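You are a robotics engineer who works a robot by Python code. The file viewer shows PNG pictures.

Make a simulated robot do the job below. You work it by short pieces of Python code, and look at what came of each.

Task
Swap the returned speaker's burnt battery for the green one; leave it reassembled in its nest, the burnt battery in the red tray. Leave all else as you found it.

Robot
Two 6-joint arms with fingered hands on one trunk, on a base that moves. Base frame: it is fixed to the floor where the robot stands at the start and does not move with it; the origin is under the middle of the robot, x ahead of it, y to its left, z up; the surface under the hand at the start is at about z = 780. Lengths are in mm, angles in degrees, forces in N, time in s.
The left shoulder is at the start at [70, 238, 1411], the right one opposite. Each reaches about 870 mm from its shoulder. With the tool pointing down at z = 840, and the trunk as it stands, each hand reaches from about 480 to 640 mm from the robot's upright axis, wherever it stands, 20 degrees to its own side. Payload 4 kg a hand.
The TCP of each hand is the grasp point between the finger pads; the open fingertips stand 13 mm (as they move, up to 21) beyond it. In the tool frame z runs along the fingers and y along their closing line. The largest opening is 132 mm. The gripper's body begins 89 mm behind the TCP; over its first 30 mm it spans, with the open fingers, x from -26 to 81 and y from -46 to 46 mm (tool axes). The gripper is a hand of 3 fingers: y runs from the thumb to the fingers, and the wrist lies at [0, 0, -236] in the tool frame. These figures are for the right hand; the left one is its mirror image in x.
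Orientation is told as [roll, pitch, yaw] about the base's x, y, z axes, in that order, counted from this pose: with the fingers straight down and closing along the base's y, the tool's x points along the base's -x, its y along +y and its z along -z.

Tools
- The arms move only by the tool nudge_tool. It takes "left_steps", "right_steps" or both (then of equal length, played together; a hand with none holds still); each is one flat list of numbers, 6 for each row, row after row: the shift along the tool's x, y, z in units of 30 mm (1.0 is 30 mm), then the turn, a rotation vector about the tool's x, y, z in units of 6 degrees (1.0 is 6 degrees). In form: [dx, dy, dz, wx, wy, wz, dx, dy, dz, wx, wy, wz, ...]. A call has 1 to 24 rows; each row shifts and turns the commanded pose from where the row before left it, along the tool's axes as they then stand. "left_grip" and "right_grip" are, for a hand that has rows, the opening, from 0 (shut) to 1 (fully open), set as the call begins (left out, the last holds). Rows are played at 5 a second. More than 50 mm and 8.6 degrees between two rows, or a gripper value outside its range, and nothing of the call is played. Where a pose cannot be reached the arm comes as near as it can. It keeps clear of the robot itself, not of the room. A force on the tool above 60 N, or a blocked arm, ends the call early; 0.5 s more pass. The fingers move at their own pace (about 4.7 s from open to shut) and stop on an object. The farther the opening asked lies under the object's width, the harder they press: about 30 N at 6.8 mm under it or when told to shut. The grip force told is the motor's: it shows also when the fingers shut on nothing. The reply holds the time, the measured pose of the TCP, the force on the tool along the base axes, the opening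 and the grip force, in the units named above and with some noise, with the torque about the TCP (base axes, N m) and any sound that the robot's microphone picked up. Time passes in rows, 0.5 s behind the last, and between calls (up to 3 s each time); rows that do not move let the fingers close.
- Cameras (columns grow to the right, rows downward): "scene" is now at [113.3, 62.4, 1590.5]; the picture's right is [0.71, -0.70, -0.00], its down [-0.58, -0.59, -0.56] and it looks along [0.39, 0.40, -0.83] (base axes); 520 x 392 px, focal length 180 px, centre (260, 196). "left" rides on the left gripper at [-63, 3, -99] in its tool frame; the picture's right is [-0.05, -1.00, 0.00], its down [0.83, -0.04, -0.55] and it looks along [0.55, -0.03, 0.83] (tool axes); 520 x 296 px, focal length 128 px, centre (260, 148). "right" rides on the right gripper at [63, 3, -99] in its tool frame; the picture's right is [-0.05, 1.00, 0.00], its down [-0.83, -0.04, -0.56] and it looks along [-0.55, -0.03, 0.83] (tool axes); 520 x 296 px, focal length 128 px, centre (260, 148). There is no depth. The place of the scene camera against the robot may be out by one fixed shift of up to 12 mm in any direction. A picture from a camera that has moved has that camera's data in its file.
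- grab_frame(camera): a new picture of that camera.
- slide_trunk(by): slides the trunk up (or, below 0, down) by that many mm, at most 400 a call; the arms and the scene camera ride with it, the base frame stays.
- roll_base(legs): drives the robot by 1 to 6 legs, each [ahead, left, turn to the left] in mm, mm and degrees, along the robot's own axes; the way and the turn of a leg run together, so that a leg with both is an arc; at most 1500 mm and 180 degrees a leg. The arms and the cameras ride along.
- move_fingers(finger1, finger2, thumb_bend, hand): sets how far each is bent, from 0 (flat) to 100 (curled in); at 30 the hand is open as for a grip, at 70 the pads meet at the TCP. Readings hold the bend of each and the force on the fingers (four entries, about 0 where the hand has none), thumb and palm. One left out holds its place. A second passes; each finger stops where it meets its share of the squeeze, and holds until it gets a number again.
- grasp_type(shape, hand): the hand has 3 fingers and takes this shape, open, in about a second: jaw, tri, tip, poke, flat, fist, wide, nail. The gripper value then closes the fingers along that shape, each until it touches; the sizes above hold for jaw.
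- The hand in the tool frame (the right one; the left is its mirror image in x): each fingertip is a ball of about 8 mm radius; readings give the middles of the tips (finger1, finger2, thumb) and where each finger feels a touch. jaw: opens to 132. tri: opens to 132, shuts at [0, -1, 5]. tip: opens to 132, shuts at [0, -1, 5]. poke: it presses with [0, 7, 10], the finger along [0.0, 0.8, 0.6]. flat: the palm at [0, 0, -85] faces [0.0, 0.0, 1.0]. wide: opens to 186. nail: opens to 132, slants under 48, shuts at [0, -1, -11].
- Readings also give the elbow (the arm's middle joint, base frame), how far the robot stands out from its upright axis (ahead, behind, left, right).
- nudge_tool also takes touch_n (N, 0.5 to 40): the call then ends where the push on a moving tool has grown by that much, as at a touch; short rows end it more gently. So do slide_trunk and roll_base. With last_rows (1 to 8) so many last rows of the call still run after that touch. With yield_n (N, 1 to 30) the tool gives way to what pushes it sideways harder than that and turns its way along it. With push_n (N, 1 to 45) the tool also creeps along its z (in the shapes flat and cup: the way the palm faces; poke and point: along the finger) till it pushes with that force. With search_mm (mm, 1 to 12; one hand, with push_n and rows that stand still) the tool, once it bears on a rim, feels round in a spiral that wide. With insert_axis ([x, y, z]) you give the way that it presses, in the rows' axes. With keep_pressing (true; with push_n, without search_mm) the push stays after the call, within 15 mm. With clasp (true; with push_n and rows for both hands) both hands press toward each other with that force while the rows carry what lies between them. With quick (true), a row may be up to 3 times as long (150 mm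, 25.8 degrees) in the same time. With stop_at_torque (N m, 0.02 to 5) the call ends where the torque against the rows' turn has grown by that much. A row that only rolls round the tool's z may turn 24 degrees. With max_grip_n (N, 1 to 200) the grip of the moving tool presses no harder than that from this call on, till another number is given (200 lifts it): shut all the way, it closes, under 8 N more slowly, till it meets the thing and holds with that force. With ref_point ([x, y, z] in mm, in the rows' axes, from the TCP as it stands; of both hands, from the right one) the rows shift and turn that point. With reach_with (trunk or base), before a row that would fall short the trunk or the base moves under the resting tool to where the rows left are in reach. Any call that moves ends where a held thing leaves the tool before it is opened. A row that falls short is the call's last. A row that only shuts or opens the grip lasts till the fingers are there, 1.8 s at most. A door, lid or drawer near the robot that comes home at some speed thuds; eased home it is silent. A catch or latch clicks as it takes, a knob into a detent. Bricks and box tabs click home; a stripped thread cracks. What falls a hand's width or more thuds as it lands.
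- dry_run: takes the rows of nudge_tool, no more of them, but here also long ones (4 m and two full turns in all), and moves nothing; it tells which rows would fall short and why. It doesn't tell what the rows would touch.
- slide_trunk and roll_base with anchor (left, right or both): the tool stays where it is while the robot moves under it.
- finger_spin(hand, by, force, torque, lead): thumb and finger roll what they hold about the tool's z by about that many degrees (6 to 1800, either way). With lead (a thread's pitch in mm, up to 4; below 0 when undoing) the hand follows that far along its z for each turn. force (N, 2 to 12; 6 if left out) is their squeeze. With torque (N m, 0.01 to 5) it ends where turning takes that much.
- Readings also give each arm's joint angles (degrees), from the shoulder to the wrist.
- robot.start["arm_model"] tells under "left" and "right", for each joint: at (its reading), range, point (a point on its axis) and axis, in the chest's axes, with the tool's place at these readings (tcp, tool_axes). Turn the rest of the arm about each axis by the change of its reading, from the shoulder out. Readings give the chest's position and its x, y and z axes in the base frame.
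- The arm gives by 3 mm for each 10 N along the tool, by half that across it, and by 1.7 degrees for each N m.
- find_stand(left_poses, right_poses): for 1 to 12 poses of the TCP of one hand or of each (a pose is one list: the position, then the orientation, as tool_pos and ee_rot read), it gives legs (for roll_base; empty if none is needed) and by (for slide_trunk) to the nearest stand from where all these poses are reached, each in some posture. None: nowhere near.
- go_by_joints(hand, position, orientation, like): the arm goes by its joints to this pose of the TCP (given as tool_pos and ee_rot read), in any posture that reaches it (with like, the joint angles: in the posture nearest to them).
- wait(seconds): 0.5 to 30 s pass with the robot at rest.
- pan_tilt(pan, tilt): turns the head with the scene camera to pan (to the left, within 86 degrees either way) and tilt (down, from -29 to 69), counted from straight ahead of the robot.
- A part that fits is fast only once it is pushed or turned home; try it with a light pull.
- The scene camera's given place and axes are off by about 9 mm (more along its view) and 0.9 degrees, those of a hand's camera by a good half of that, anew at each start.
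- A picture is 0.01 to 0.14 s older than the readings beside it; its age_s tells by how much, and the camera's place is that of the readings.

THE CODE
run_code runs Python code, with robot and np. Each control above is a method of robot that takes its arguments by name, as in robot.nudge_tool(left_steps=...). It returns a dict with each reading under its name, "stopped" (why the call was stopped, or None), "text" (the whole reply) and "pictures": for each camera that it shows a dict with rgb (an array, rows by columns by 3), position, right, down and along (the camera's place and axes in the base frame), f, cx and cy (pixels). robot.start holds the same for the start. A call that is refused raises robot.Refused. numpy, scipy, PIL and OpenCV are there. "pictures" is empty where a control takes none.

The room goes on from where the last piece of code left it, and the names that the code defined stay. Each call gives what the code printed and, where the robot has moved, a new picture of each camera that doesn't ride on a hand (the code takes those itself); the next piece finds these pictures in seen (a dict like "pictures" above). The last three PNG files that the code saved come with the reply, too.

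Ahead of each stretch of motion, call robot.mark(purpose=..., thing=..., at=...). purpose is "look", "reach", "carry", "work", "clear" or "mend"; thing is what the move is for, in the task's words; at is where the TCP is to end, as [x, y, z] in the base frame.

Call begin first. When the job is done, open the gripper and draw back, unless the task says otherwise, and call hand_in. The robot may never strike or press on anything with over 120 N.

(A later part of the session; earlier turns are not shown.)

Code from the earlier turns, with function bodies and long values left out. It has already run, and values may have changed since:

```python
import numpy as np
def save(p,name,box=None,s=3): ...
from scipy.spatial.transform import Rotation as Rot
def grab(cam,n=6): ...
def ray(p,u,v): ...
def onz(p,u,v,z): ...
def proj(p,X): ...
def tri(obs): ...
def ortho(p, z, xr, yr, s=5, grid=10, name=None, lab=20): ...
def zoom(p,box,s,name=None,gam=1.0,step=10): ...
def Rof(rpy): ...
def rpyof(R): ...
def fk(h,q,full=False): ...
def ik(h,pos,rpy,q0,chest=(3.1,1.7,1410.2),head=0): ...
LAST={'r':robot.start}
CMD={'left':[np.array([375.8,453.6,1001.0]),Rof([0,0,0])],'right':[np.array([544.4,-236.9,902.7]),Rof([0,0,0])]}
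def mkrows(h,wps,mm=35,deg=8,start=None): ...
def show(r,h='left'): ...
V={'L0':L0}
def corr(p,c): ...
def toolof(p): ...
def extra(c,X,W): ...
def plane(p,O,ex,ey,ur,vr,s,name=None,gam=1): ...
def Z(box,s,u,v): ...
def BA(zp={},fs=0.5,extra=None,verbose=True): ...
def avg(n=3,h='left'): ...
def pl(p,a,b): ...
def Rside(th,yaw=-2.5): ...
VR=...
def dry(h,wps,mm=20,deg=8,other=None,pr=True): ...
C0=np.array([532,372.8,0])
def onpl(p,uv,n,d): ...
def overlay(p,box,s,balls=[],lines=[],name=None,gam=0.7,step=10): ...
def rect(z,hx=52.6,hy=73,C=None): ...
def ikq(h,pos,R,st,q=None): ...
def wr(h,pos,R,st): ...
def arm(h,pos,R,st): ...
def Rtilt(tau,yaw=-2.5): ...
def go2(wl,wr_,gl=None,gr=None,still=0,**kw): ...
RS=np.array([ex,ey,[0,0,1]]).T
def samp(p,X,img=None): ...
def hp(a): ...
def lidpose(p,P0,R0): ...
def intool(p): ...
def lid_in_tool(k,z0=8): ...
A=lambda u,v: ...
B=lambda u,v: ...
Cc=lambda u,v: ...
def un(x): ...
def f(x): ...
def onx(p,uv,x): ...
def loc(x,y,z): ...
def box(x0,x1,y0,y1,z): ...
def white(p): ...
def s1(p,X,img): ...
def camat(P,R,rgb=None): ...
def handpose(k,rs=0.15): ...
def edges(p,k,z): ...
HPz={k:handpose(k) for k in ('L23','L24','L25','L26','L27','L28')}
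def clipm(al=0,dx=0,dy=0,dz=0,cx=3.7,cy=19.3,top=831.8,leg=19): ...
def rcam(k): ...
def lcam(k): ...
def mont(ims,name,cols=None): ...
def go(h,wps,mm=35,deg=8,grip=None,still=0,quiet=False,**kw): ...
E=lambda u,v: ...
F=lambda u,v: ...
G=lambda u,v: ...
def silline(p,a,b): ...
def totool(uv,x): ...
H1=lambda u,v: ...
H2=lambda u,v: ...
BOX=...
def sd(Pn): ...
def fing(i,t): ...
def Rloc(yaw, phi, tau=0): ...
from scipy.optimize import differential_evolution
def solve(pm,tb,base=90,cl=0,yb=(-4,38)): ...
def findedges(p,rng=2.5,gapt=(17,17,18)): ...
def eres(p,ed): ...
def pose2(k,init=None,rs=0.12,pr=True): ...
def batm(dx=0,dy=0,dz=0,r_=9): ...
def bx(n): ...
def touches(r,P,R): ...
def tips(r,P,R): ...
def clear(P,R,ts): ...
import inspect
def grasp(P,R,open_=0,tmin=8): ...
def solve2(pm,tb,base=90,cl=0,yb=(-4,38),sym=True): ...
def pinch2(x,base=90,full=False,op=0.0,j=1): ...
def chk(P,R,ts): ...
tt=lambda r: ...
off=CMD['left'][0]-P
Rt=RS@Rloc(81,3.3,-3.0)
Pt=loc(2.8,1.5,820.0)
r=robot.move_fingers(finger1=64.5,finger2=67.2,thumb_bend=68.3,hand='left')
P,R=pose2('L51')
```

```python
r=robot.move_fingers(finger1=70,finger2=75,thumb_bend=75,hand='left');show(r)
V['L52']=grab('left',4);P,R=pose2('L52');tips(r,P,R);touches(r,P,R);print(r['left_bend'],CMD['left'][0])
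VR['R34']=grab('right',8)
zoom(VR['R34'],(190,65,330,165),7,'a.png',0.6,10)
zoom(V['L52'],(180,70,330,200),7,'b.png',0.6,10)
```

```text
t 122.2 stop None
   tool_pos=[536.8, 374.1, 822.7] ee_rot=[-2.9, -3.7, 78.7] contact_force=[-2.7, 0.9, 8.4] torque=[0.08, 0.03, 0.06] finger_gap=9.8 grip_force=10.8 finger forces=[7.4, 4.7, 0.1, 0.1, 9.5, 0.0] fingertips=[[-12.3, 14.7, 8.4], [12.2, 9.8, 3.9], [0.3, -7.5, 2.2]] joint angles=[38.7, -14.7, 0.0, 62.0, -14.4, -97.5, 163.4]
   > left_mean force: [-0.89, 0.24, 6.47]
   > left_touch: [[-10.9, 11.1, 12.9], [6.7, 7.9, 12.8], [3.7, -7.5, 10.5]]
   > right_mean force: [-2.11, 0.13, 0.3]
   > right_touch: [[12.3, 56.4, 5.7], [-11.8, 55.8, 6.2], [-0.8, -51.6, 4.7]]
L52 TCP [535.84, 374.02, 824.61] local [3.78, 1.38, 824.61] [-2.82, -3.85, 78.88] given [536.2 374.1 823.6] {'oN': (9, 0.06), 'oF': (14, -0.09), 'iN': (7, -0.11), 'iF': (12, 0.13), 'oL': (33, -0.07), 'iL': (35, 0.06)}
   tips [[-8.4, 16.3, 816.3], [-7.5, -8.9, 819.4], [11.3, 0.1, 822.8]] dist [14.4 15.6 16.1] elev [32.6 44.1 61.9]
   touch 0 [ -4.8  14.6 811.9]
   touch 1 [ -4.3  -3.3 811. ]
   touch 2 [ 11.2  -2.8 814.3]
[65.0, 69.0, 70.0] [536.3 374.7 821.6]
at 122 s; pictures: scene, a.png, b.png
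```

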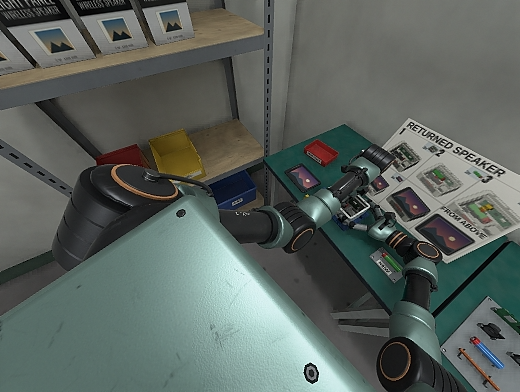

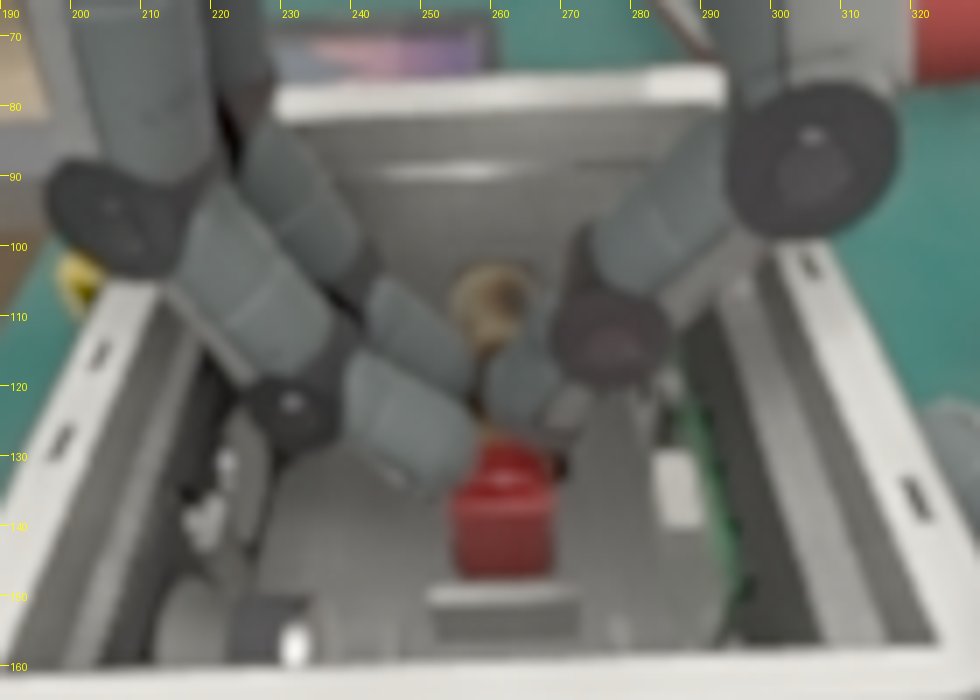

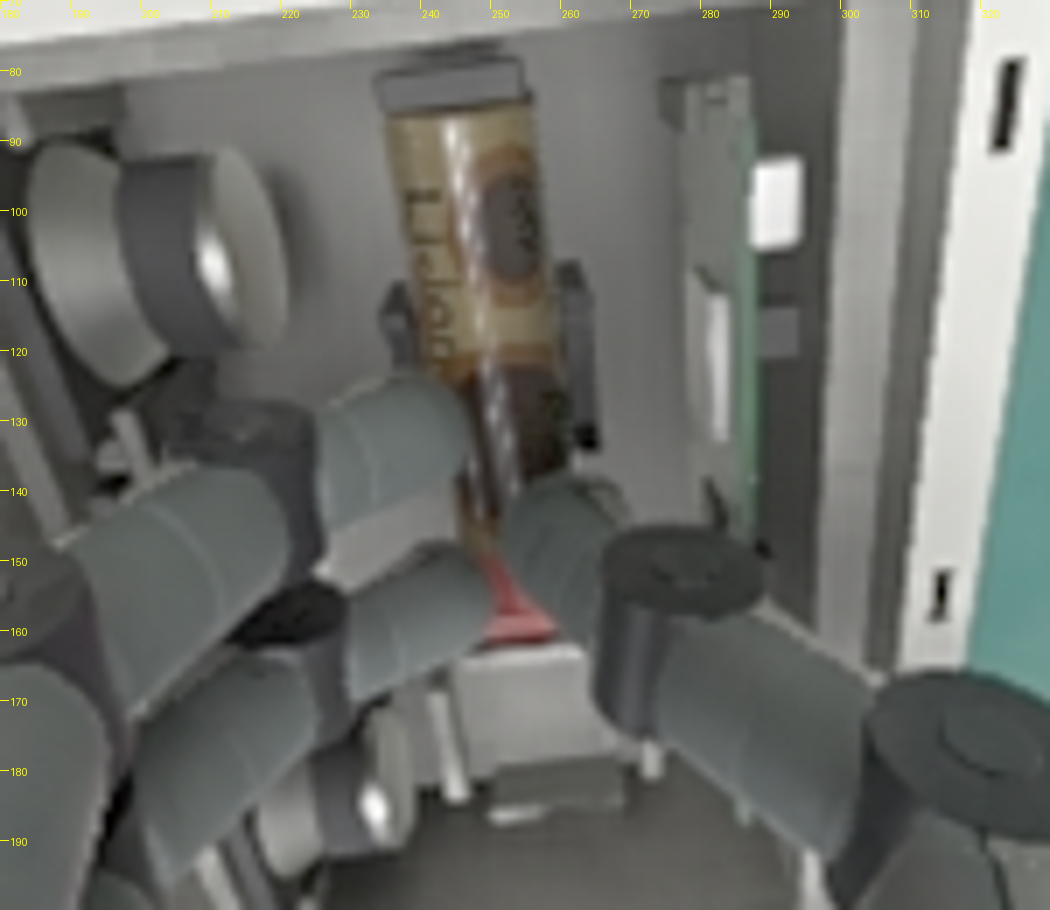

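```python
BAT=np.array([3.8,19,808.8]);DD=15.6
BOX['pcb']=(32,34,-50,50,798,828.3);BOX['frameN']=(-43,-40.7,-60,55,798,832)
BOX['padN']=(-9.4,-5.6,7,30.5,798,808.3);BOX['padF']=(13,16.8,7,30.5,798,808.3);BOX['floor']=(-50,50,-70,70,780,799)
BN=list(BOX)+['magnet','cone'];LO=np.array([[b[0],b[2],b[4]] for b in BOX.values()],float);HI=np.array([[b[1],b[3],b[5]] for b in BOX.values()],float)
ZT=(6.3,6.3,6.4)
def fing(i,t):
    if i<2:
        x=(-12,12)[i];J=np.array([[x,t,6.3],[x,t+15.3-0.1*(t-18),-11-0.125*(t-18)],[x,45+0.6*(t-18),-42.5-0.3*(t-18)]]);rad=[7,7.3,RM];nail=[[x+k,t-1+0.12*(t-13),15.4] for k in (-5.5,0,5.5)]
    else:
        J=np.array([[0,-t,6.4],[0,-(29.5+0.75*(t-16.9)),-14.5],[0,-(47+0.4*(t-16.9)),-44]]);rad=[7.3,8,9.5];nail=[[k,-t-1.5,15] for k in (-5,0,5)]
    u=np.linspace(0,2,17)
    return np.r_[np.stack([np.interp(u,[0,1,2],J[:,k]) for k in range(3)],1),nail],np.r_[np.interp(u,[0,1,2],rad),.3,.3,.3]
RM=7.6
def chk(P,R,ts):
    T=np.array([RS.T@(P+R@np.array(q)-C0)-BAT for q in ([-12,ts[0],6.3],[12,ts[1],6.3],[0,-ts[2],6.4])])
    print('  ',clear(P,R,ts),'bat',np.hypot(T[:,0],T[:,2])-DD,'x',T[:,0]+BAT[0],'y',T[:,1]+19,'z',T[:,2]+BAT[2])
for k,ts in (('L48',[19,11.8,14.4]),('L49',[19.2,14.7,13.7]),('L50',[19.2,14.5,16.9]),('L51',[17.3,13.5,11])):
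    print(k);chk(*HPz[k],ts)
exec(inspect.getsource(pinch2).replace('(5.2,5.2,4)','ZT'))
for pm in [(-9.5,-9),(-15.5,-15),(-19,-18.5),(-23,-22)]:
    s=differential_evolution(lambda x:pinch2(x,90,op=0.3),[(-1.5,0.5),(-10,12),(810,828),pm,(-10,15),(-3,5),(17,30)],seed=1,maxiter=120,popsize=12,polish=False)
    print(s.x,pinch2(s.x,90,True,op=0.3))
```

```text
L48
   [(2.1, 'padN', 17), (2.2, 'endR', 0), (0.2, 'pcb', 5)] bat [ 3.4 -0.2  0.8] x [-13.6 -10.1  17.5] y [18.  -6.8  1. ] z [816.6 815.4 817.8]
L49
   [(1.9, 'padN', 17), (2.9, 'rimN', 13), (0.1, 'pcb', 5)] bat [3.4 2.2 1. ] x [-13.2 -12.4  17.4] y [17.6 -6.8  0.6] z [817.4 816.1 818.2]
L50
   [(1.2, 'rimN', 12), (0.4, 'rimN', 12), (0.0, 'pcb', 5)] bat [5.7 4.4 1. ] x [-16.  -15.   17.8] y [17.1 -7.3 -0.3] z [816.7 815.4 817.7]
L51
   [(-1.0, 'padN', 17), (1.1, 'endR', 0), (0.2, 'pcb', 6)] bat [ 0.2 -0.5 -1. ] x [-10.1 -10.   16. ] y [16.1 -8.1 -0.1] z [816.3 815.  816.9]
[ -0.3   2.  821.5  -9.5   6.4  -2.4  20.2] (np.float64(31.6), array([20.2, 13.6, 13.5]), array([16. , 29.5]), array([-7.3,  0.1]), [(0.07, 'padN', 0), (1.71, 'bat', 0), (0.01, 'rimN', 14), (0.04, 'pcb', 6)])
[  0.5  -1.5 821.3 -15.5   6.7  -2.1  23.2] (np.float64(25.6), array([23.2, 13.6, 13.1]), array([14.8, 28.5]), array([-9.2, -4.8]), [(0.02, 'padN', 0), (1.99, 'bat', 0), (-0.0, 'rimN', 14), (0.0, 'pcb', 6)])
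[  0.1  -3.3 821.  -19.    6.6  -1.9  24.8] (np.float64(22.6), array([24.8, 12.7, 14. ]), array([14.4, 27.6]), array([-10.2,  -7.6]), [(0.17, 'hold', 8), (2.66, 'bat', 0), (0.01, 'rimN', 14), (0.01, 'pcb', 6)])
[ -0.7  -1.6 820.8 -22.8   6.5  -3.   24.2] (np.float64(20.2), array([24.2, 11.5, 15.3]), array([13.7, 26.5]), array([-7.8, -7.1]), [(0.0, 'padN', 0), (1.81, 'bat', 0), (0.14, 'rimN', 14), (0.01, 'pcb', 6)])
at 122 s; pictures: none, as the robot has not moved
```

```python
xt=np.array([0.0,-1.7,820.8,-22.5,6.5,-2.8,24.5]);Pt=loc(3.7+xt[0],xt[1],xt[2]);Rt=RS@Rloc(90+xt[3],xt[4],xt[5])
assert 'every row' in dry('left',[(Pt+[0,0,5],Rt,2),(Pt-[0,0,2],Rt,2)],deg=4)
robot.mark(purpose='mend',thing='burnt battery',at=[float(v) for v in Pt])
r=robot.move_fingers(finger1=63.5,finger2=67.2,thumb_bend=68.5,hand='left');show(r)
r=go('left',[(CMD['left'][0]+[-0.5,0,3],None,3),(Pt+[-0.5,0,4.5],Rt,2)],deg=4,still=1)
r=robot.move_fingers(finger1=60.7,thumb_bend=67.6,hand='left');show(r)
V['L53']=grab('left',4);P,R=pose2('L53');tips(r,P,R);touches(r,P,R);print(r['left_bend'],CMD['left'][0]);chk(P,R,tt(r))
VR['R35']=grab('right',8)
zoom(VR['R35'],(190,65,330,165),7,'a.png',0.6,10)
zoom(V['L53'],(180,70,330,200),7,'b.png',0.6,10)
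```

```text
8 every row is in reach
t 123.4 stop None
   tool_pos=[538.9, 373.5, 823.2] ee_rot=[-3.1, -3.6, 78.7] contact_force=[0.7, -1.6, 5.4] torque=[0.03, 0.03, 0.07] finger_gap=14.3 grip_force=6.6 finger forces=[5.7, 0.5, 0.1, 0.0, 6.6, 0.1] fingertips=[[-10.9, 18.9, 9.6], [12.3, 14.1, 3.4], [0.5, -6.3, 3.6]] joint angles=[38.7, -14.7, 0.0, 61.9, -14.3, -97.2, 163.3]
   > left_mean force: [-0.12, 0.08, 5.29]
   > left_touch: [[-14.4, 19.4, 17.2], [11.2, 8.3, 9.6], [1.0, -3.4, 8.9]]
   > right_mean force: [-3.24, 0.31, 0.87]
   > right_touch: [[12.0, 55.7, 5.5], [-12.4, 56.0, 5.8], [0.7, -51.5, 4.5]]
Traceback (most recent call last):
  File "code83", line 5, in <module>
    r=go('left',[(CMD['left'][0]+[-0.5,0,3],None,3),(Pt+[-0.5,0,4.5],Rt,2)],deg=4,still=1)
  File "code56", line 7, in go
    if 'every row is in reach' not in t: raise RuntimeError(t)
                                         ^^^^^^^^^^^^^^^^^^^^^
RuntimeError: left hand would fall short: row 6 (row 6: the arm would meet the robot's body; short by 1.0 mm and 3.0 degrees; the last pose is in reach with the trunk moved by 50.0 mm; with reach_with the robot looks for a place from which the rows are in reach)
at 123 s; pictures: scene
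```

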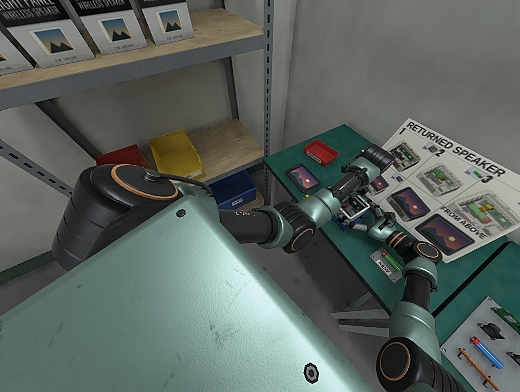

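```python
print(r['text'].split('right_tool_pos')[0])
r=robot.wait(seconds=0.5);show(r);print(r['left_bend'])
V['L53']=grab('left',4);P,R=pose2('L53');tips(r,P,R);touches(r,P,R)
for tau in (-2.5,-2,-1.5,-1):
    Rt=RS@Rloc(90+xt[3],xt[4],tau);dry('left',[(CMD['left'][0]+[-0.5,0,3],None,3),(Pt+[-0.5,0,4.5],Rt,2),(Pt+[-0.5,0,-2],Rt,2),(Pt+[-0.5,0,15],Rt,5)],deg=4)
VR['R35']=grab('right',8)
zoom(VR['R35'],(190,65,330,165),7,'a.png',0.6,10)
zoom(V['L53'],(180,70,330,200),7,'b.png',0.6,10)
```

```text
time: 123.4
left_tool_pos: [538.9, 373.5, 823.2]
left_ee_rot: [-3.1, -3.6, 78.7]
left_contact_force: [0.7, -1.6, 5.4]
left_mean force: [-0.12, 0.08, 5.29]
left_torque: [0.03, 0.03, 0.07]
left_finger_gap: 14.3
left_grip_force: 6.6
left_shape: fingers
left_bend: [62.0, 67.0, 70.0]
left_finger forces: [5.7, 0.5, 0.1, 0.0, 6.6, 0.1]
left_fingertips: [[-10.9, 18.9, 9.6], [12.3, 14.1, 3.4], [0.5, -6.3, 3.6]]
left_touch: [[-14.4, 19.4, 17.2], [11.2, 8.3, 9.6], [1.0, -3.4, 8.9]]
left_joint angles: [38.7, -14.7, 0.0, 61.9, -14.3, -97.2, 163.3]
left_elbow: [207.5, 343.0, 1023.9]

t 123.9 stop None
   tool_pos=[535.9, 374.7, 820.5] ee_rot=[-2.7, -3.5, 78.7] contact_force=[-4.6, 1.0, 2.9] torque=[0.04, 0.11, 0.07] finger_gap=17.9 grip_force=3.1 finger forces=[6.1, 0.3, 0.0, 0.1, 0.4, 0.0] fingertips=[[-12.3, 16.2, 7.1], [12.0, 11.9, 3.1], [0.2, -13.2, -0.2]] joint angles=[38.5, -14.6, 0.0, 61.8, -14.4, -97.4, 163.4]
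   > left_mean force: [-2.68, 0.72, 3.78]
   > left_touch: [[-14.5, 15.2, 15.1], -, [-1.7, -30.1, -5.9]]
   > right_mean force: [-2.94, -0.27, 0.47]
   > right_touch: [[12.8, 55.3, 6.1], [-12.7, 55.5, 5.5], [-0.2, -51.7, 4.4]]
[64.0, 68.0, 63.0]
L53 TCP [534.11, 374.32, 821.47] local [2.04, 1.61, 821.47] [-2.44, -3.59, 78.89] given [534.7 374.2 820.9] {'oN': (8, 0.06), 'oF': (13, -0.09), 'iN': (7, -0.12), 'iF': (11, 0.15), 'oL': (33, -0.07), 'iL': (35, 0.07)}
   tips [[-11.8, 16.6, 814.5], [-11.3, -8.3, 817.1], [15.0, -0.6, 822.2]] dist [16.6 17.3 17.5] elev [20.  28.8 50.1]
   touch 0 [-10.   19.1 806.7]
   touch 2 [ 31.7  -1.6 828.7]
14 every row is in reach
14 every row is in reach
14 every row is in reach
14 every row is in reach
at 124 s; pictures: scene, a.png, b.png
```

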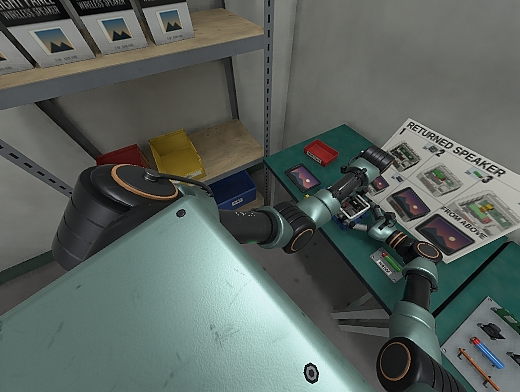

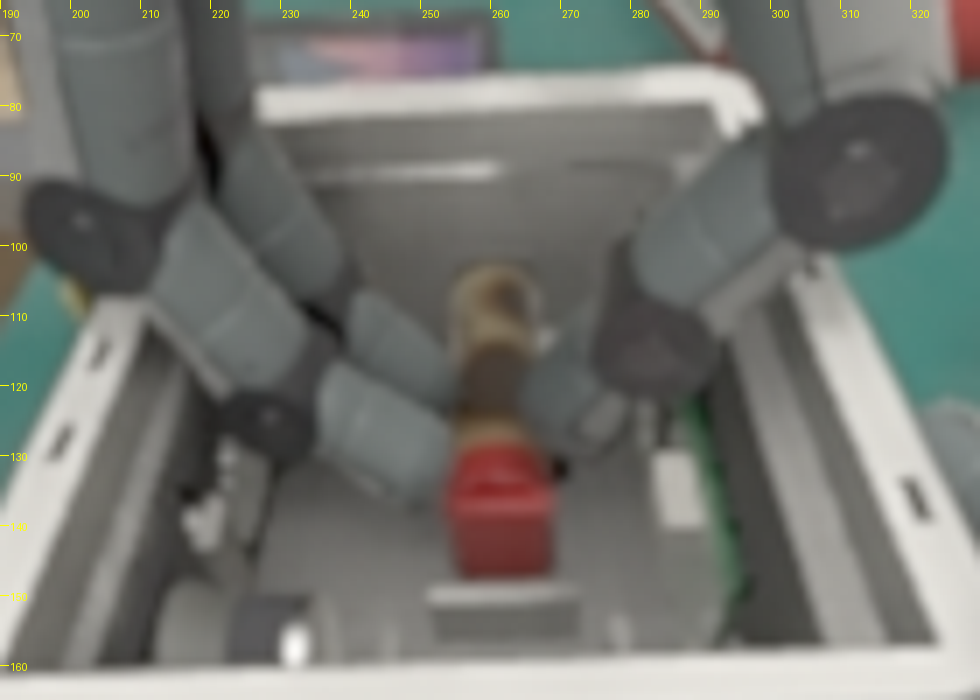

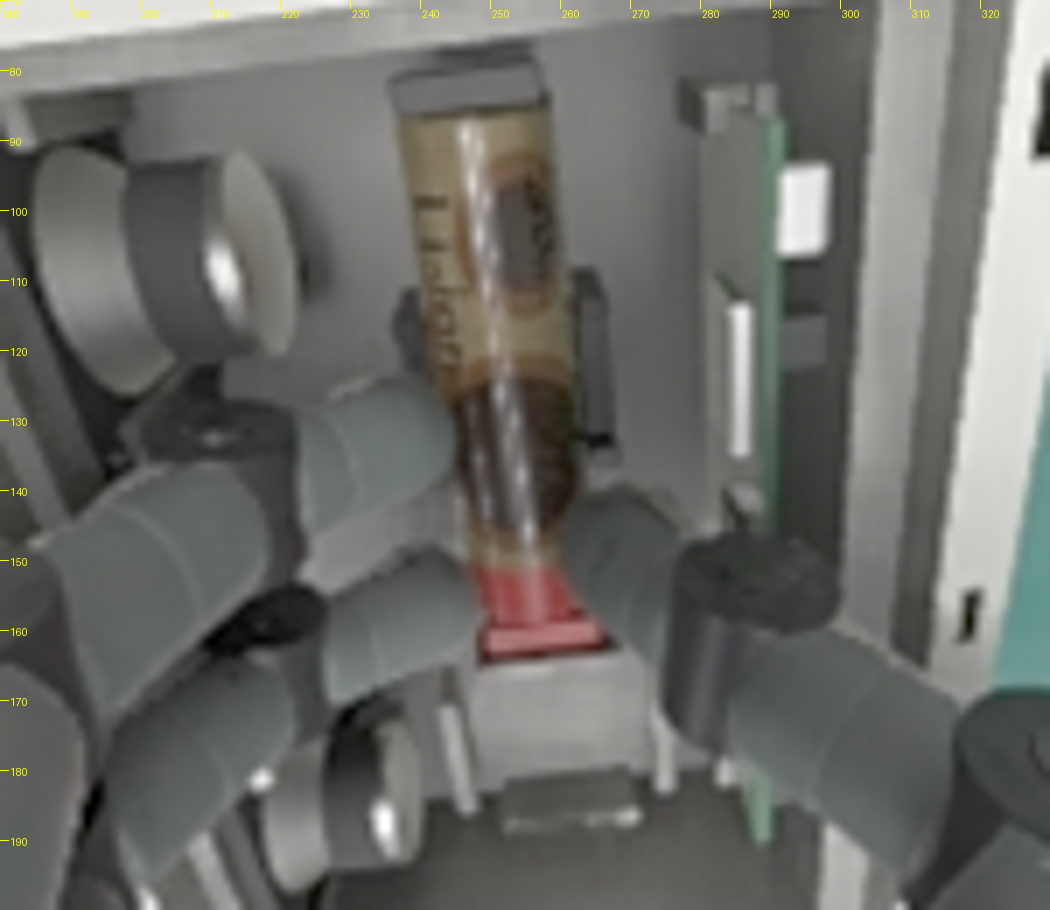

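```python
xt[5]=-2.3;Rt=RS@Rloc(90+xt[3],xt[4],xt[5])
r=go('left',[(CMD['left'][0]+[-1.2,0,3.5],None,3.5),(Pt+[-0.5,0,5],Rt,2)],deg=4,still=2)
V['L54']=grab('left',4);P,R=pose2('L54');tips(r,P,R);touches(r,P,R);print(r['left_bend'],CMD['left'][0]);chk(P,R,tt(r))
VR['R36']=grab('right',8)
zoom(VR['R36'],(190,65,330,165),7,'a.png',0.6,10)
zoom(V['L54'],(180,70,330,200),7,'b.png',0.6,10)
```

```text
t 124.9 stop stopped in row 2 (left hand): the held thing left the tool; the commanded pose is now the measured one
   tool_pos=[537.8, 373.2, 822.0] ee_rot=[-2.9, -3.5, 78.6] contact_force=[0.3, -1.8, 0.6] torque=[-0.01, -0.03, 0.02] finger_gap=14.8 grip_force=1.1 finger forces=[0.2, 0.2, 0.1, 0.1, 2.3, 0.0] fingertips=[[-12.0, 19.4, 8.3], [12.6, 12.6, 4.7], [0.2, -8.6, 2.0]] joint angles=[38.4, -14.7, 0.0, 62.4, -14.3, -97.5, 163.2]
   > left_touch: [-, -, [1.1, -3.3, 7.4]]
   > right_touch: [[12.1, 56.3, 5.5], [-12.4, 55.9, 5.5], [-0.2, -52.0, 5.2]]
   > left joints allow a turn about the tool's z of: [330.0, 0.0]
   > stopped in row 2 (left hand): the held thing left the tool; the commanded pose is now the measured one
L54 TCP [536.38, 374.05, 823.25] local [4.32, 1.44, 823.25] [-2.89, -3.73, 78.78] given [536.1 374.  822.5] {'oN': (8, 0.05), 'oF': (14, -0.08), 'iN': (7, -0.11), 'iF': (12, 0.13), 'oL': (33, -0.07), 'iL': (35, 0.07)}
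   tips [[-12.5, 16.8, 814.8], [-9.7, -8.8, 817.1], [12.9, 0.0, 821.7]] dist [17.4 15.9 15.8] elev [20.2 31.6 54.8]
   touch 2 [  7.8   0.3 816. ]
[63.0, 67.0, 69.0] [537.8 373.2 822. ]
   [(1.1, 'pNR', 0), (0.8, 'endR', 0), (0.7, 'pFR', 0)] bat [ 2.7 -0.6 -2.9] x [-12.6  -9.6  13.2] y [16.6 -8.1  0.5] z [816.8 815.6 817.3]
at 125 s; pictures: scene, a.png, b.png
```

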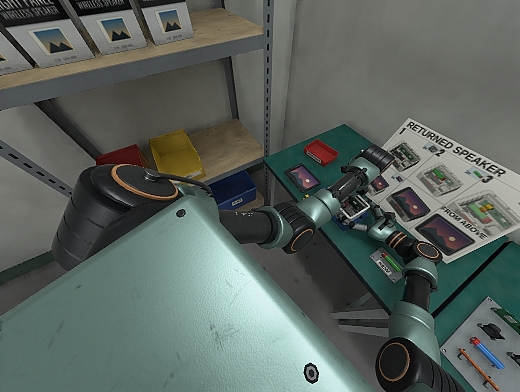

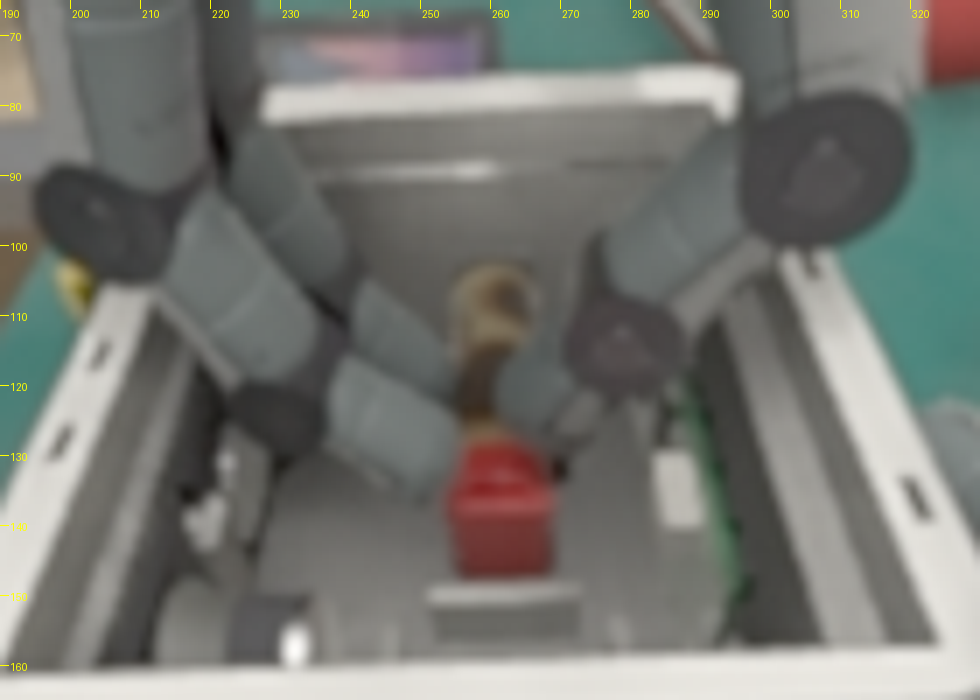

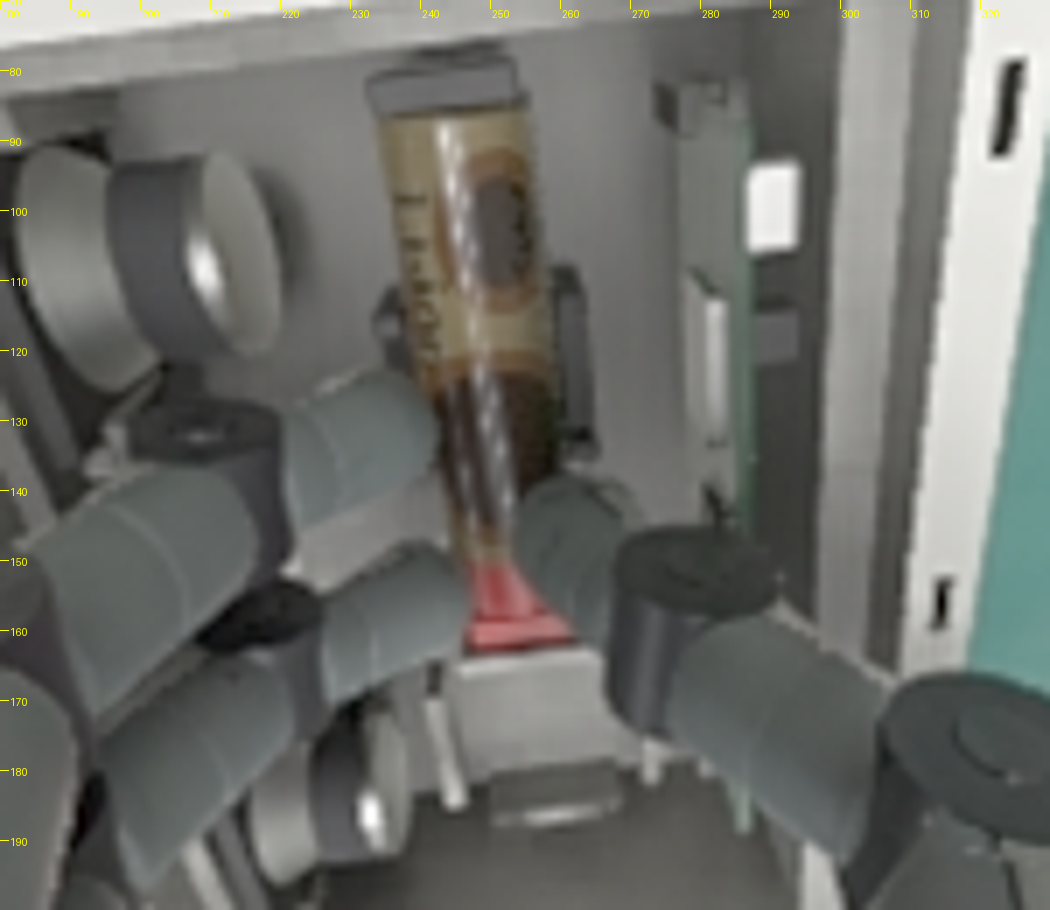

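```python
r=go('left',[(P+[-0.8,0,3.5],None,3.5),(Pt+[-0.5,0,10.5],Rt,2)],deg=4,grip=14/132,still=2)
print(r['left_bend'])
r=robot.move_fingers(finger1=60.7,finger2=67.0,thumb_bend=67.3,hand='left');show(r)
V['L55']=grab('left',4);P,R=pose2('L55');tips(r,P,R);touches(r,P,R);print(r['left_bend'],CMD['left'][0]);chk(P,R,tt(r))
VR['R37']=grab('right',8)
zoom(VR['R37'],(190,55,330,165),7,'a.png',0.6,10)
zoom(V['L55'],(180,70,330,200),7,'b.png',0.6,10)
```

```text
t 126.5 stop None
   tool_pos=[535.7, 372.6, 833.1] ee_rot=[-2.9, -3.5, 78.6] contact_force=[-0.1, 0.0, -0.2] torque=[0.03, -0.03, 0.0] finger_gap=14.9 grip_force=0.1 finger forces=[0.0, 0.0, 0.0, 0.0, 0.0, 0.0] fingertips=[[-11.9, 15.6, 4.7], [11.8, 15.5, 4.6], [-0.1, -15.3, 4.0]] joint angles=[38.1, -15.2, 0.0, 64.5, -14.9, -99.3, 162.9]
   > left_mean force: [-0.16, -0.04, 0.4]
   > right_mean force: [-0.32, -0.15, 1.2]
   > right_touch: [[12.0, 55.8, 4.7], [-12.3, 55.4, 4.7], [-0.3, -52.2, 5.4]]
   > left joints allow a turn about the tool's z of: [330.0, -10.0]
[66.0, 66.0, 65.0]
t 127.3 stop None
   tool_pos=[535.7, 372.7, 833.0] ee_rot=[-2.9, -3.5, 78.6] contact_force=[0.0, 0.5, 0.0] torque=[0.0, 0.03, -0.05] finger_gap=25.2 grip_force=0.1 finger forces=[0.0, 0.1, 0.1, 0.0, 0.0, 0.1] fingertips=[[-11.9, 24.0, 4.7], [12.2, 13.4, 4.4], [-0.2, -14.1, 4.2]] joint angles=[38.1, -15.2, 0.0, 64.5, -14.9, -99.3, 162.9]
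   > left_mean force: [0.29, 0.08, -0.07]
   > right_mean force: [-0.44, -0.11, 1.35]
   > right_touch: [[12.0, 55.9, 5.1], [-10.9, 55.6, 4.9], [0.0, -51.2, 5.2]]
L55 TCP [533.94, 371.91, 832.4] local [1.97, -0.8, 832.4] [-2.84, -3.67, 78.69] given [535.2 372.  831.2] {'oN': (11, 0.05), 'oF': (16, -0.05), 'iN': (9, -0.09), 'iF': (14, 0.11), 'oL': (33, -0.08), 'iL': (35, 0.06)}
   tips [[-19.6, 14.9, 827.3], [-12.9, -10.5, 826.6], [16.2, -2.6, 828.9]] dist [29.8 24.4 23.6] elev [38.3 46.9 58.4]
[60.0, 67.0, 66.0] [535.1 370.9 831.3]
   [(2.7, 'rimN', 9), (4.9, 'endR', 0), (5.4, 'pcb', 3)] bat [13.2  7.3  6.2] x [-19.5 -12.7  16.3] y [ 15.1 -10.2  -2.6] z [825.7 824.7 826.7]
at 127 s; pictures: scene, a.png, b.png
```

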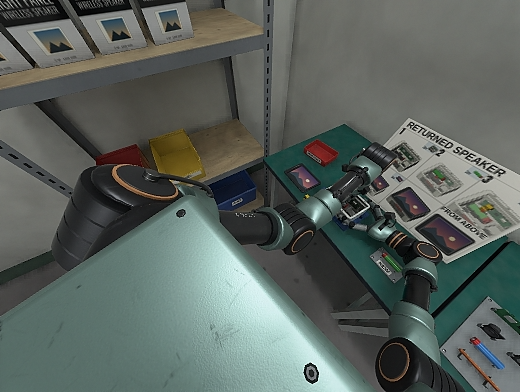

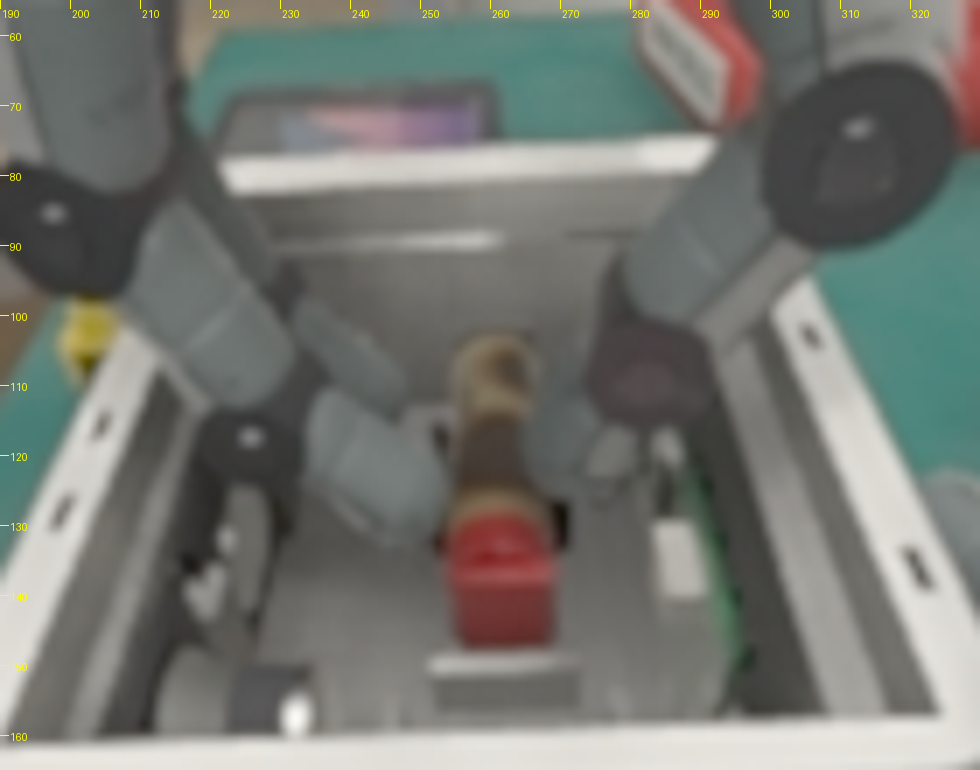

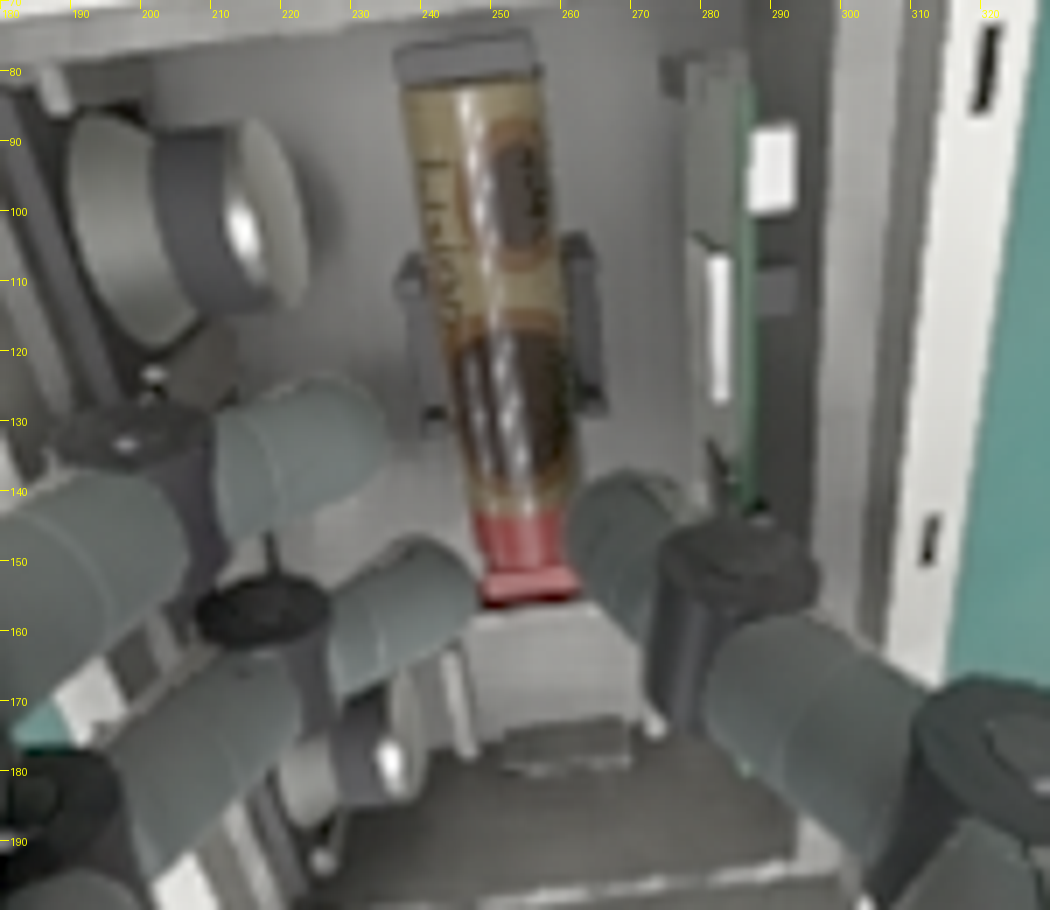

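```python
def _go(h,wps,mm=35,deg=8,grip=None,still=0,quiet=False,**kw):
    rows,end=mkrows(h,wps,mm,deg)
    if still: rows=np.vstack([rows.reshape(-1,6),np.zeros((still,6))])
    assert len(rows)<=24,len(rows)
    a={h+'_steps':[float(x) for x in rows.ravel()]}
    if grip is not None:a[h+'_grip']=float(grip)
    r=robot.nudge_tool(**a,**kw);LAST['r']=r
    CMD[h]=end
    if r['stopped'] or 'push_n' in kw or 'yield_n' in kw:
        Rm=Rof(r[h+'_ee_rot']);e=np.degrees(Rot.from_matrix(Rm.T@end[1]).magnitude())
        CMD[h]=[np.array(r[h+'_tool_pos'],float),end[1] if e<0.8 else Rm]
    if not quiet: show(r,h)
    return r
CMD['left']=[P.copy(),RS@Rloc(81,3.3,-3.0)]
r=go('left',[(loc(3.2,0.8,835),None,3)],grip=0,still=5,max_grip_n=30)
print(r['left_bend'])
V['L56']=grab('left',4);P,R=pose2('L56');tips(r,P,R);touches(r,P,R)
VR['R38']=grab('right',8)
zoom(VR['R38'],(190,55,330,165),7,'a.png',0.6,10)
```

```text
t 129.2 stop None
   tool_pos=[536.2, 373.5, 833.1] ee_rot=[-2.9, -3.5, 78.6] contact_force=[-0.5, -0.2, 0.1] torque=[-0.04, 0.02, -0.02] finger_gap=0.5 grip_force=10.2 finger forces=[0.1, 0.1, 0.0, 0.0, 0.1, 0.0] fingertips=[[-11.9, 2.8, 2.6], [11.7, 2.1, 4.9], [-0.2, 0.4, 2.4]] joint angles=[38.5, -15.1, 0.0, 64.3, -14.8, -99.6, 162.9]
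   > left_mean force: [-0.06, 0.18, -0.03]
   > right_mean force: [0.02, 0.17, 1.39]
   > right_touch: [[12.0, 55.8, 4.9], [-12.1, 56.1, 4.6], [0.1, -52.0, 4.2]]
   > left joints allow a turn about the tool's z of: [330.0, -10.0]
[72.0, 72.0, 70.0]
L56 TCP [535.4, 372.76, 835.39] local [3.4, 0.11, 835.39] [-2.75, -3.62, 78.76] given [534.3 372.  836.1] {'oN': (11, 0.05), 'oF': (16, -0.08), 'iN': (9, -0.08), 'iF': (14, 0.11), 'oL': (33, -0.06), 'iL': (35, 0.05)}
   tips [[2.6, 12.4, 833.4], [-0.2, -10.8, 829.7], [3.2, 0.5, 833.0]] dist [24.6 21.2 24.2] elev [87.2 79.2 88.5]
at 129 s; pictures: scene, a.png
```

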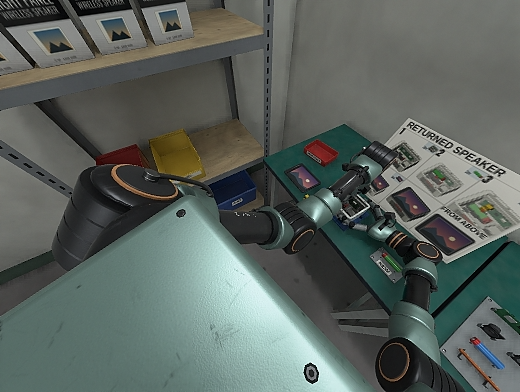

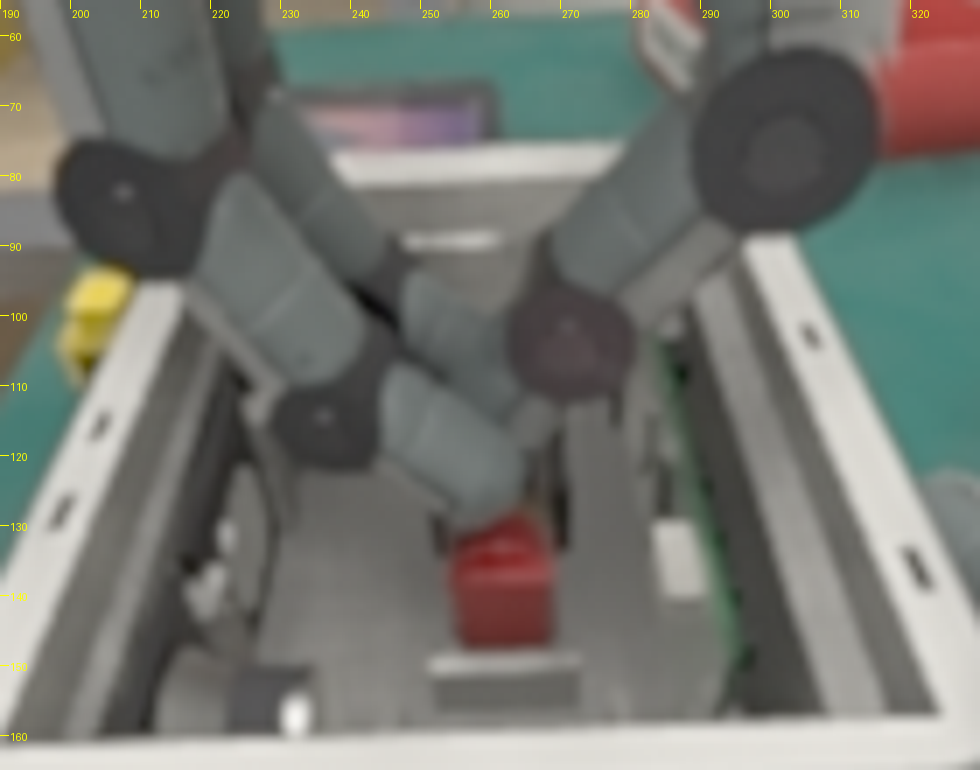

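```python
r=robot.wait(seconds=0.5);show(r);print(r['left_bend'])
r=robot.move_fingers(finger1=63.5,finger2=66.5,thumb_bend=66.8,hand='left');show(r);print(r['left_bend'])
V['L57']=grab('left',4);P,R=pose2('L57');tips(r,P,R);touches(r,P,R)
VR['R39']=grab('right',8)
zoom(VR['R39'],(190,55,330,165),7,'a.png',0.6,10)
```

```text
t 129.8 stop None
   tool_pos=[536.3, 373.4, 833.0] ee_rot=[-2.9, -3.5, 78.6] contact_force=[0.1, 0.3, -0.2] torque=[-0.01, 0.02, 0.03] finger_gap=0.5 grip_force=3.1 finger forces=[0.0, 0.0, 0.0, 0.1, 0.0, 0.0] fingertips=[[-12.0, 5.7, 4.1], [11.7, 3.6, 5.8], [0.2, -4.2, 3.4]] joint angles=[38.5, -15.1, 0.0, 64.3, -14.8, -99.6, 162.9]
   > left_mean force: [-0.12, -0.08, -0.41]
   > right_mean force: [-0.13, -0.17, 1.47]
   > right_touch: [[12.1, 56.4, 5.0], [-12.5, 56.1, 5.4], [0.1, -52.9, 4.9]]
[71.0, 72.0, 71.0]
t 130.7 stop None
   tool_pos=[536.2, 373.4, 833.0] ee_rot=[-2.9, -3.5, 78.6] contact_force=[0.5, 0.1, 0.1] torque=[0.03, -0.02, 0.04] finger_gap=22.9 grip_force=0.1 finger forces=[0.1, 0.0, 0.0, 0.1, 0.1, 0.0] fingertips=[[-11.4, 19.4, 6.0], [11.6, 14.8, 5.5], [0.5, -15.3, 4.1]] joint angles=[38.5, -15.1, 0.0, 64.3, -14.8, -99.6, 162.9]
   > left_mean force: [-0.11, -0.06, 0.21]
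   > right_mean force: [-0.36, 0.13, 1.4]
   > right_touch: [[12.3, 56.0, 5.2], [-12.1, 55.7, 5.1], [-0.2, -51.9, 4.5]]
[63.0, 66.0, 66.0]
L57 TCP [535.4, 372.71, 835.39] local [3.4, 0.06, 835.39] [-2.75, -3.62, 78.76] given [534.3 371.9 836.1] {'oN': (11, 0.06), 'oF': (16, -0.08), 'iN': (9, -0.09), 'iF': (14, 0.11), 'oL': (33, -0.05), 'iL': (35, 0.03)}
   tips [[-13.7, 14.6, 829.2], [-12.7, -8.8, 828.5], [18.7, -2.6, 832.0]] dist [26.9 25.6 27.5] elev [49.4 50.1 57.4]
at 131 s; pictures: scene, a.png
```

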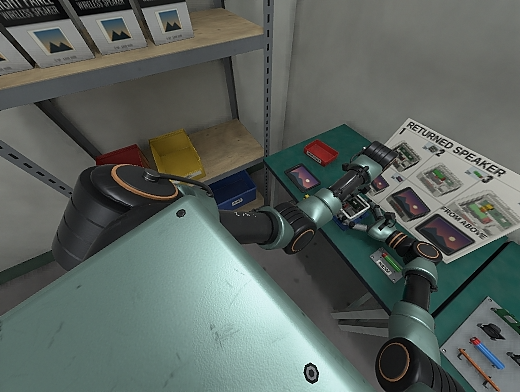

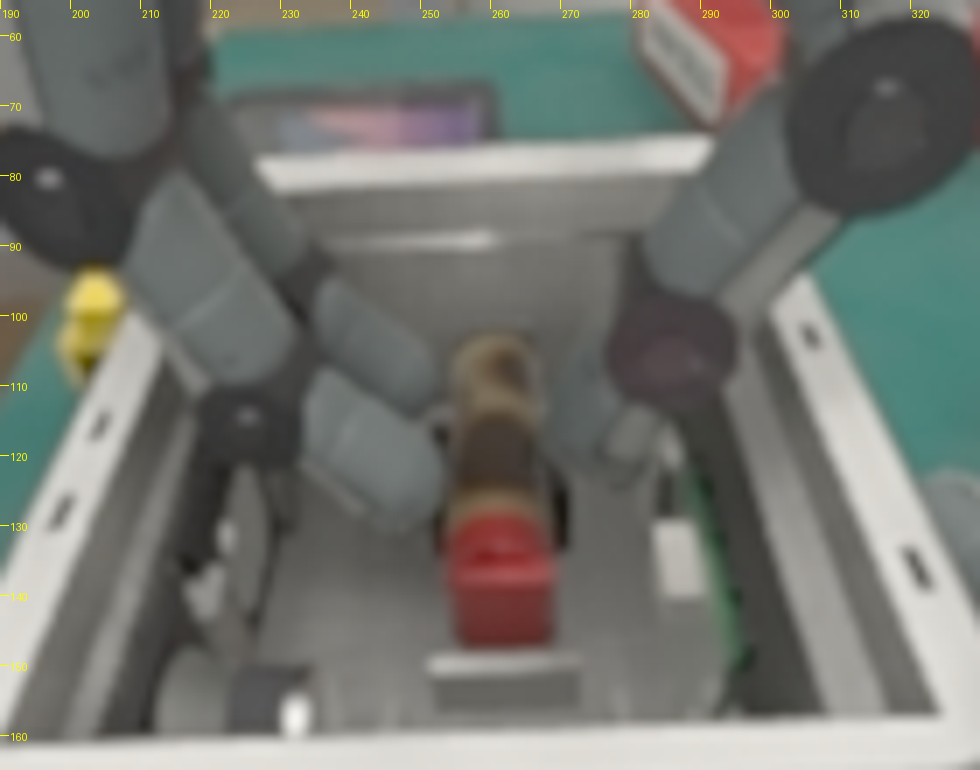

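```python
Rw=RS@Rloc(82,-3,0)
wp=[(loc(8,1,853),RS@Rloc(81,2,-2),18),(loc(22,3,862),RS@Rloc(81.5,0,-1),18),(loc(47,5,861),Rw,25),(loc(50.1,5,853),Rw,9)]
for u in np.linspace(0,1,9):
    for a_,b_ in zip([(P,R)]+wp[:-1],wp):
        c_=min(clear(a_[0]+u*(b_[0]-a_[0]),b_[1],[19.4,14.8,15.3]))
        if c_[0]<2: print(u,c_)
dry('left',wp+[(loc(50.1,5,844),Rw,9)])
robot.mark(purpose='mend',thing='speaker housing',at=[float(v) for v in loc(50.1,5,846)])
r=go('left',wp,still=1)
V['L58']=grab('left',4);P,R=pose2('L58');tips(r,P,R)
zoom(V['L58'],(150,70,330,200),6,'a.png',0.6,10)
```

```text
0.25 (1.4, 'rimF', 17)
0.375 (0.4, 'rimF', 17)
0.5 (0.3, 'rimF', 17)
0.625 (0.2, 'rimF', 17)
0.75 (1.6, 'rimF', 19)
7 every row is in reach
t 132.8 stop None
   tool_pos=[586.1, 374.3, 852.1] ee_rot=[3.1, 0.4, 79.4] contact_force=[0.4, -0.3, -0.5] torque=[0.02, -0.02, 0.01] finger_gap=22.8 grip_force=0.0 finger forces=[0.0, 0.0, 0.0, 0.1, 0.0, 0.1] fingertips=[[-11.4, 19.4, 6.0], [11.6, 14.8, 5.5], [0.5, -15.3, 4.1]] joint angles=[66.1, -11.8, 0.0, 18.0, -5.0, -87.5, 169.0]
   > right_touch: [[11.9, 56.7, 5.7], [-11.2, 56.8, 5.0], [0.2, -52.2, 4.6]]
   > left joints allow a turn about the tool's z of: [340.0, 0.0]
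L58 TCP [583.67, 374.94, 853.01] local [51.53, 4.39, 853.01] [3.27, 0.37, 79.65] given [584.1 373.1 853.8] {'oN': (11, 0.18), 'oF': (14, -0.09), 'iN': (10, -0.12), 'iF': (13, 0.04), 'oL': (33, 0.11), 'iL': (35, -0.14)}
   tips [[33.6, 18.3, 848.0], [35.0, -5.1, 848.4], [66.4, 1.8, 848.0]] dist [49.3 50.4 73.8] elev [52.8 51.8 32.1]
at 133 s; pictures: scene, a.png
```

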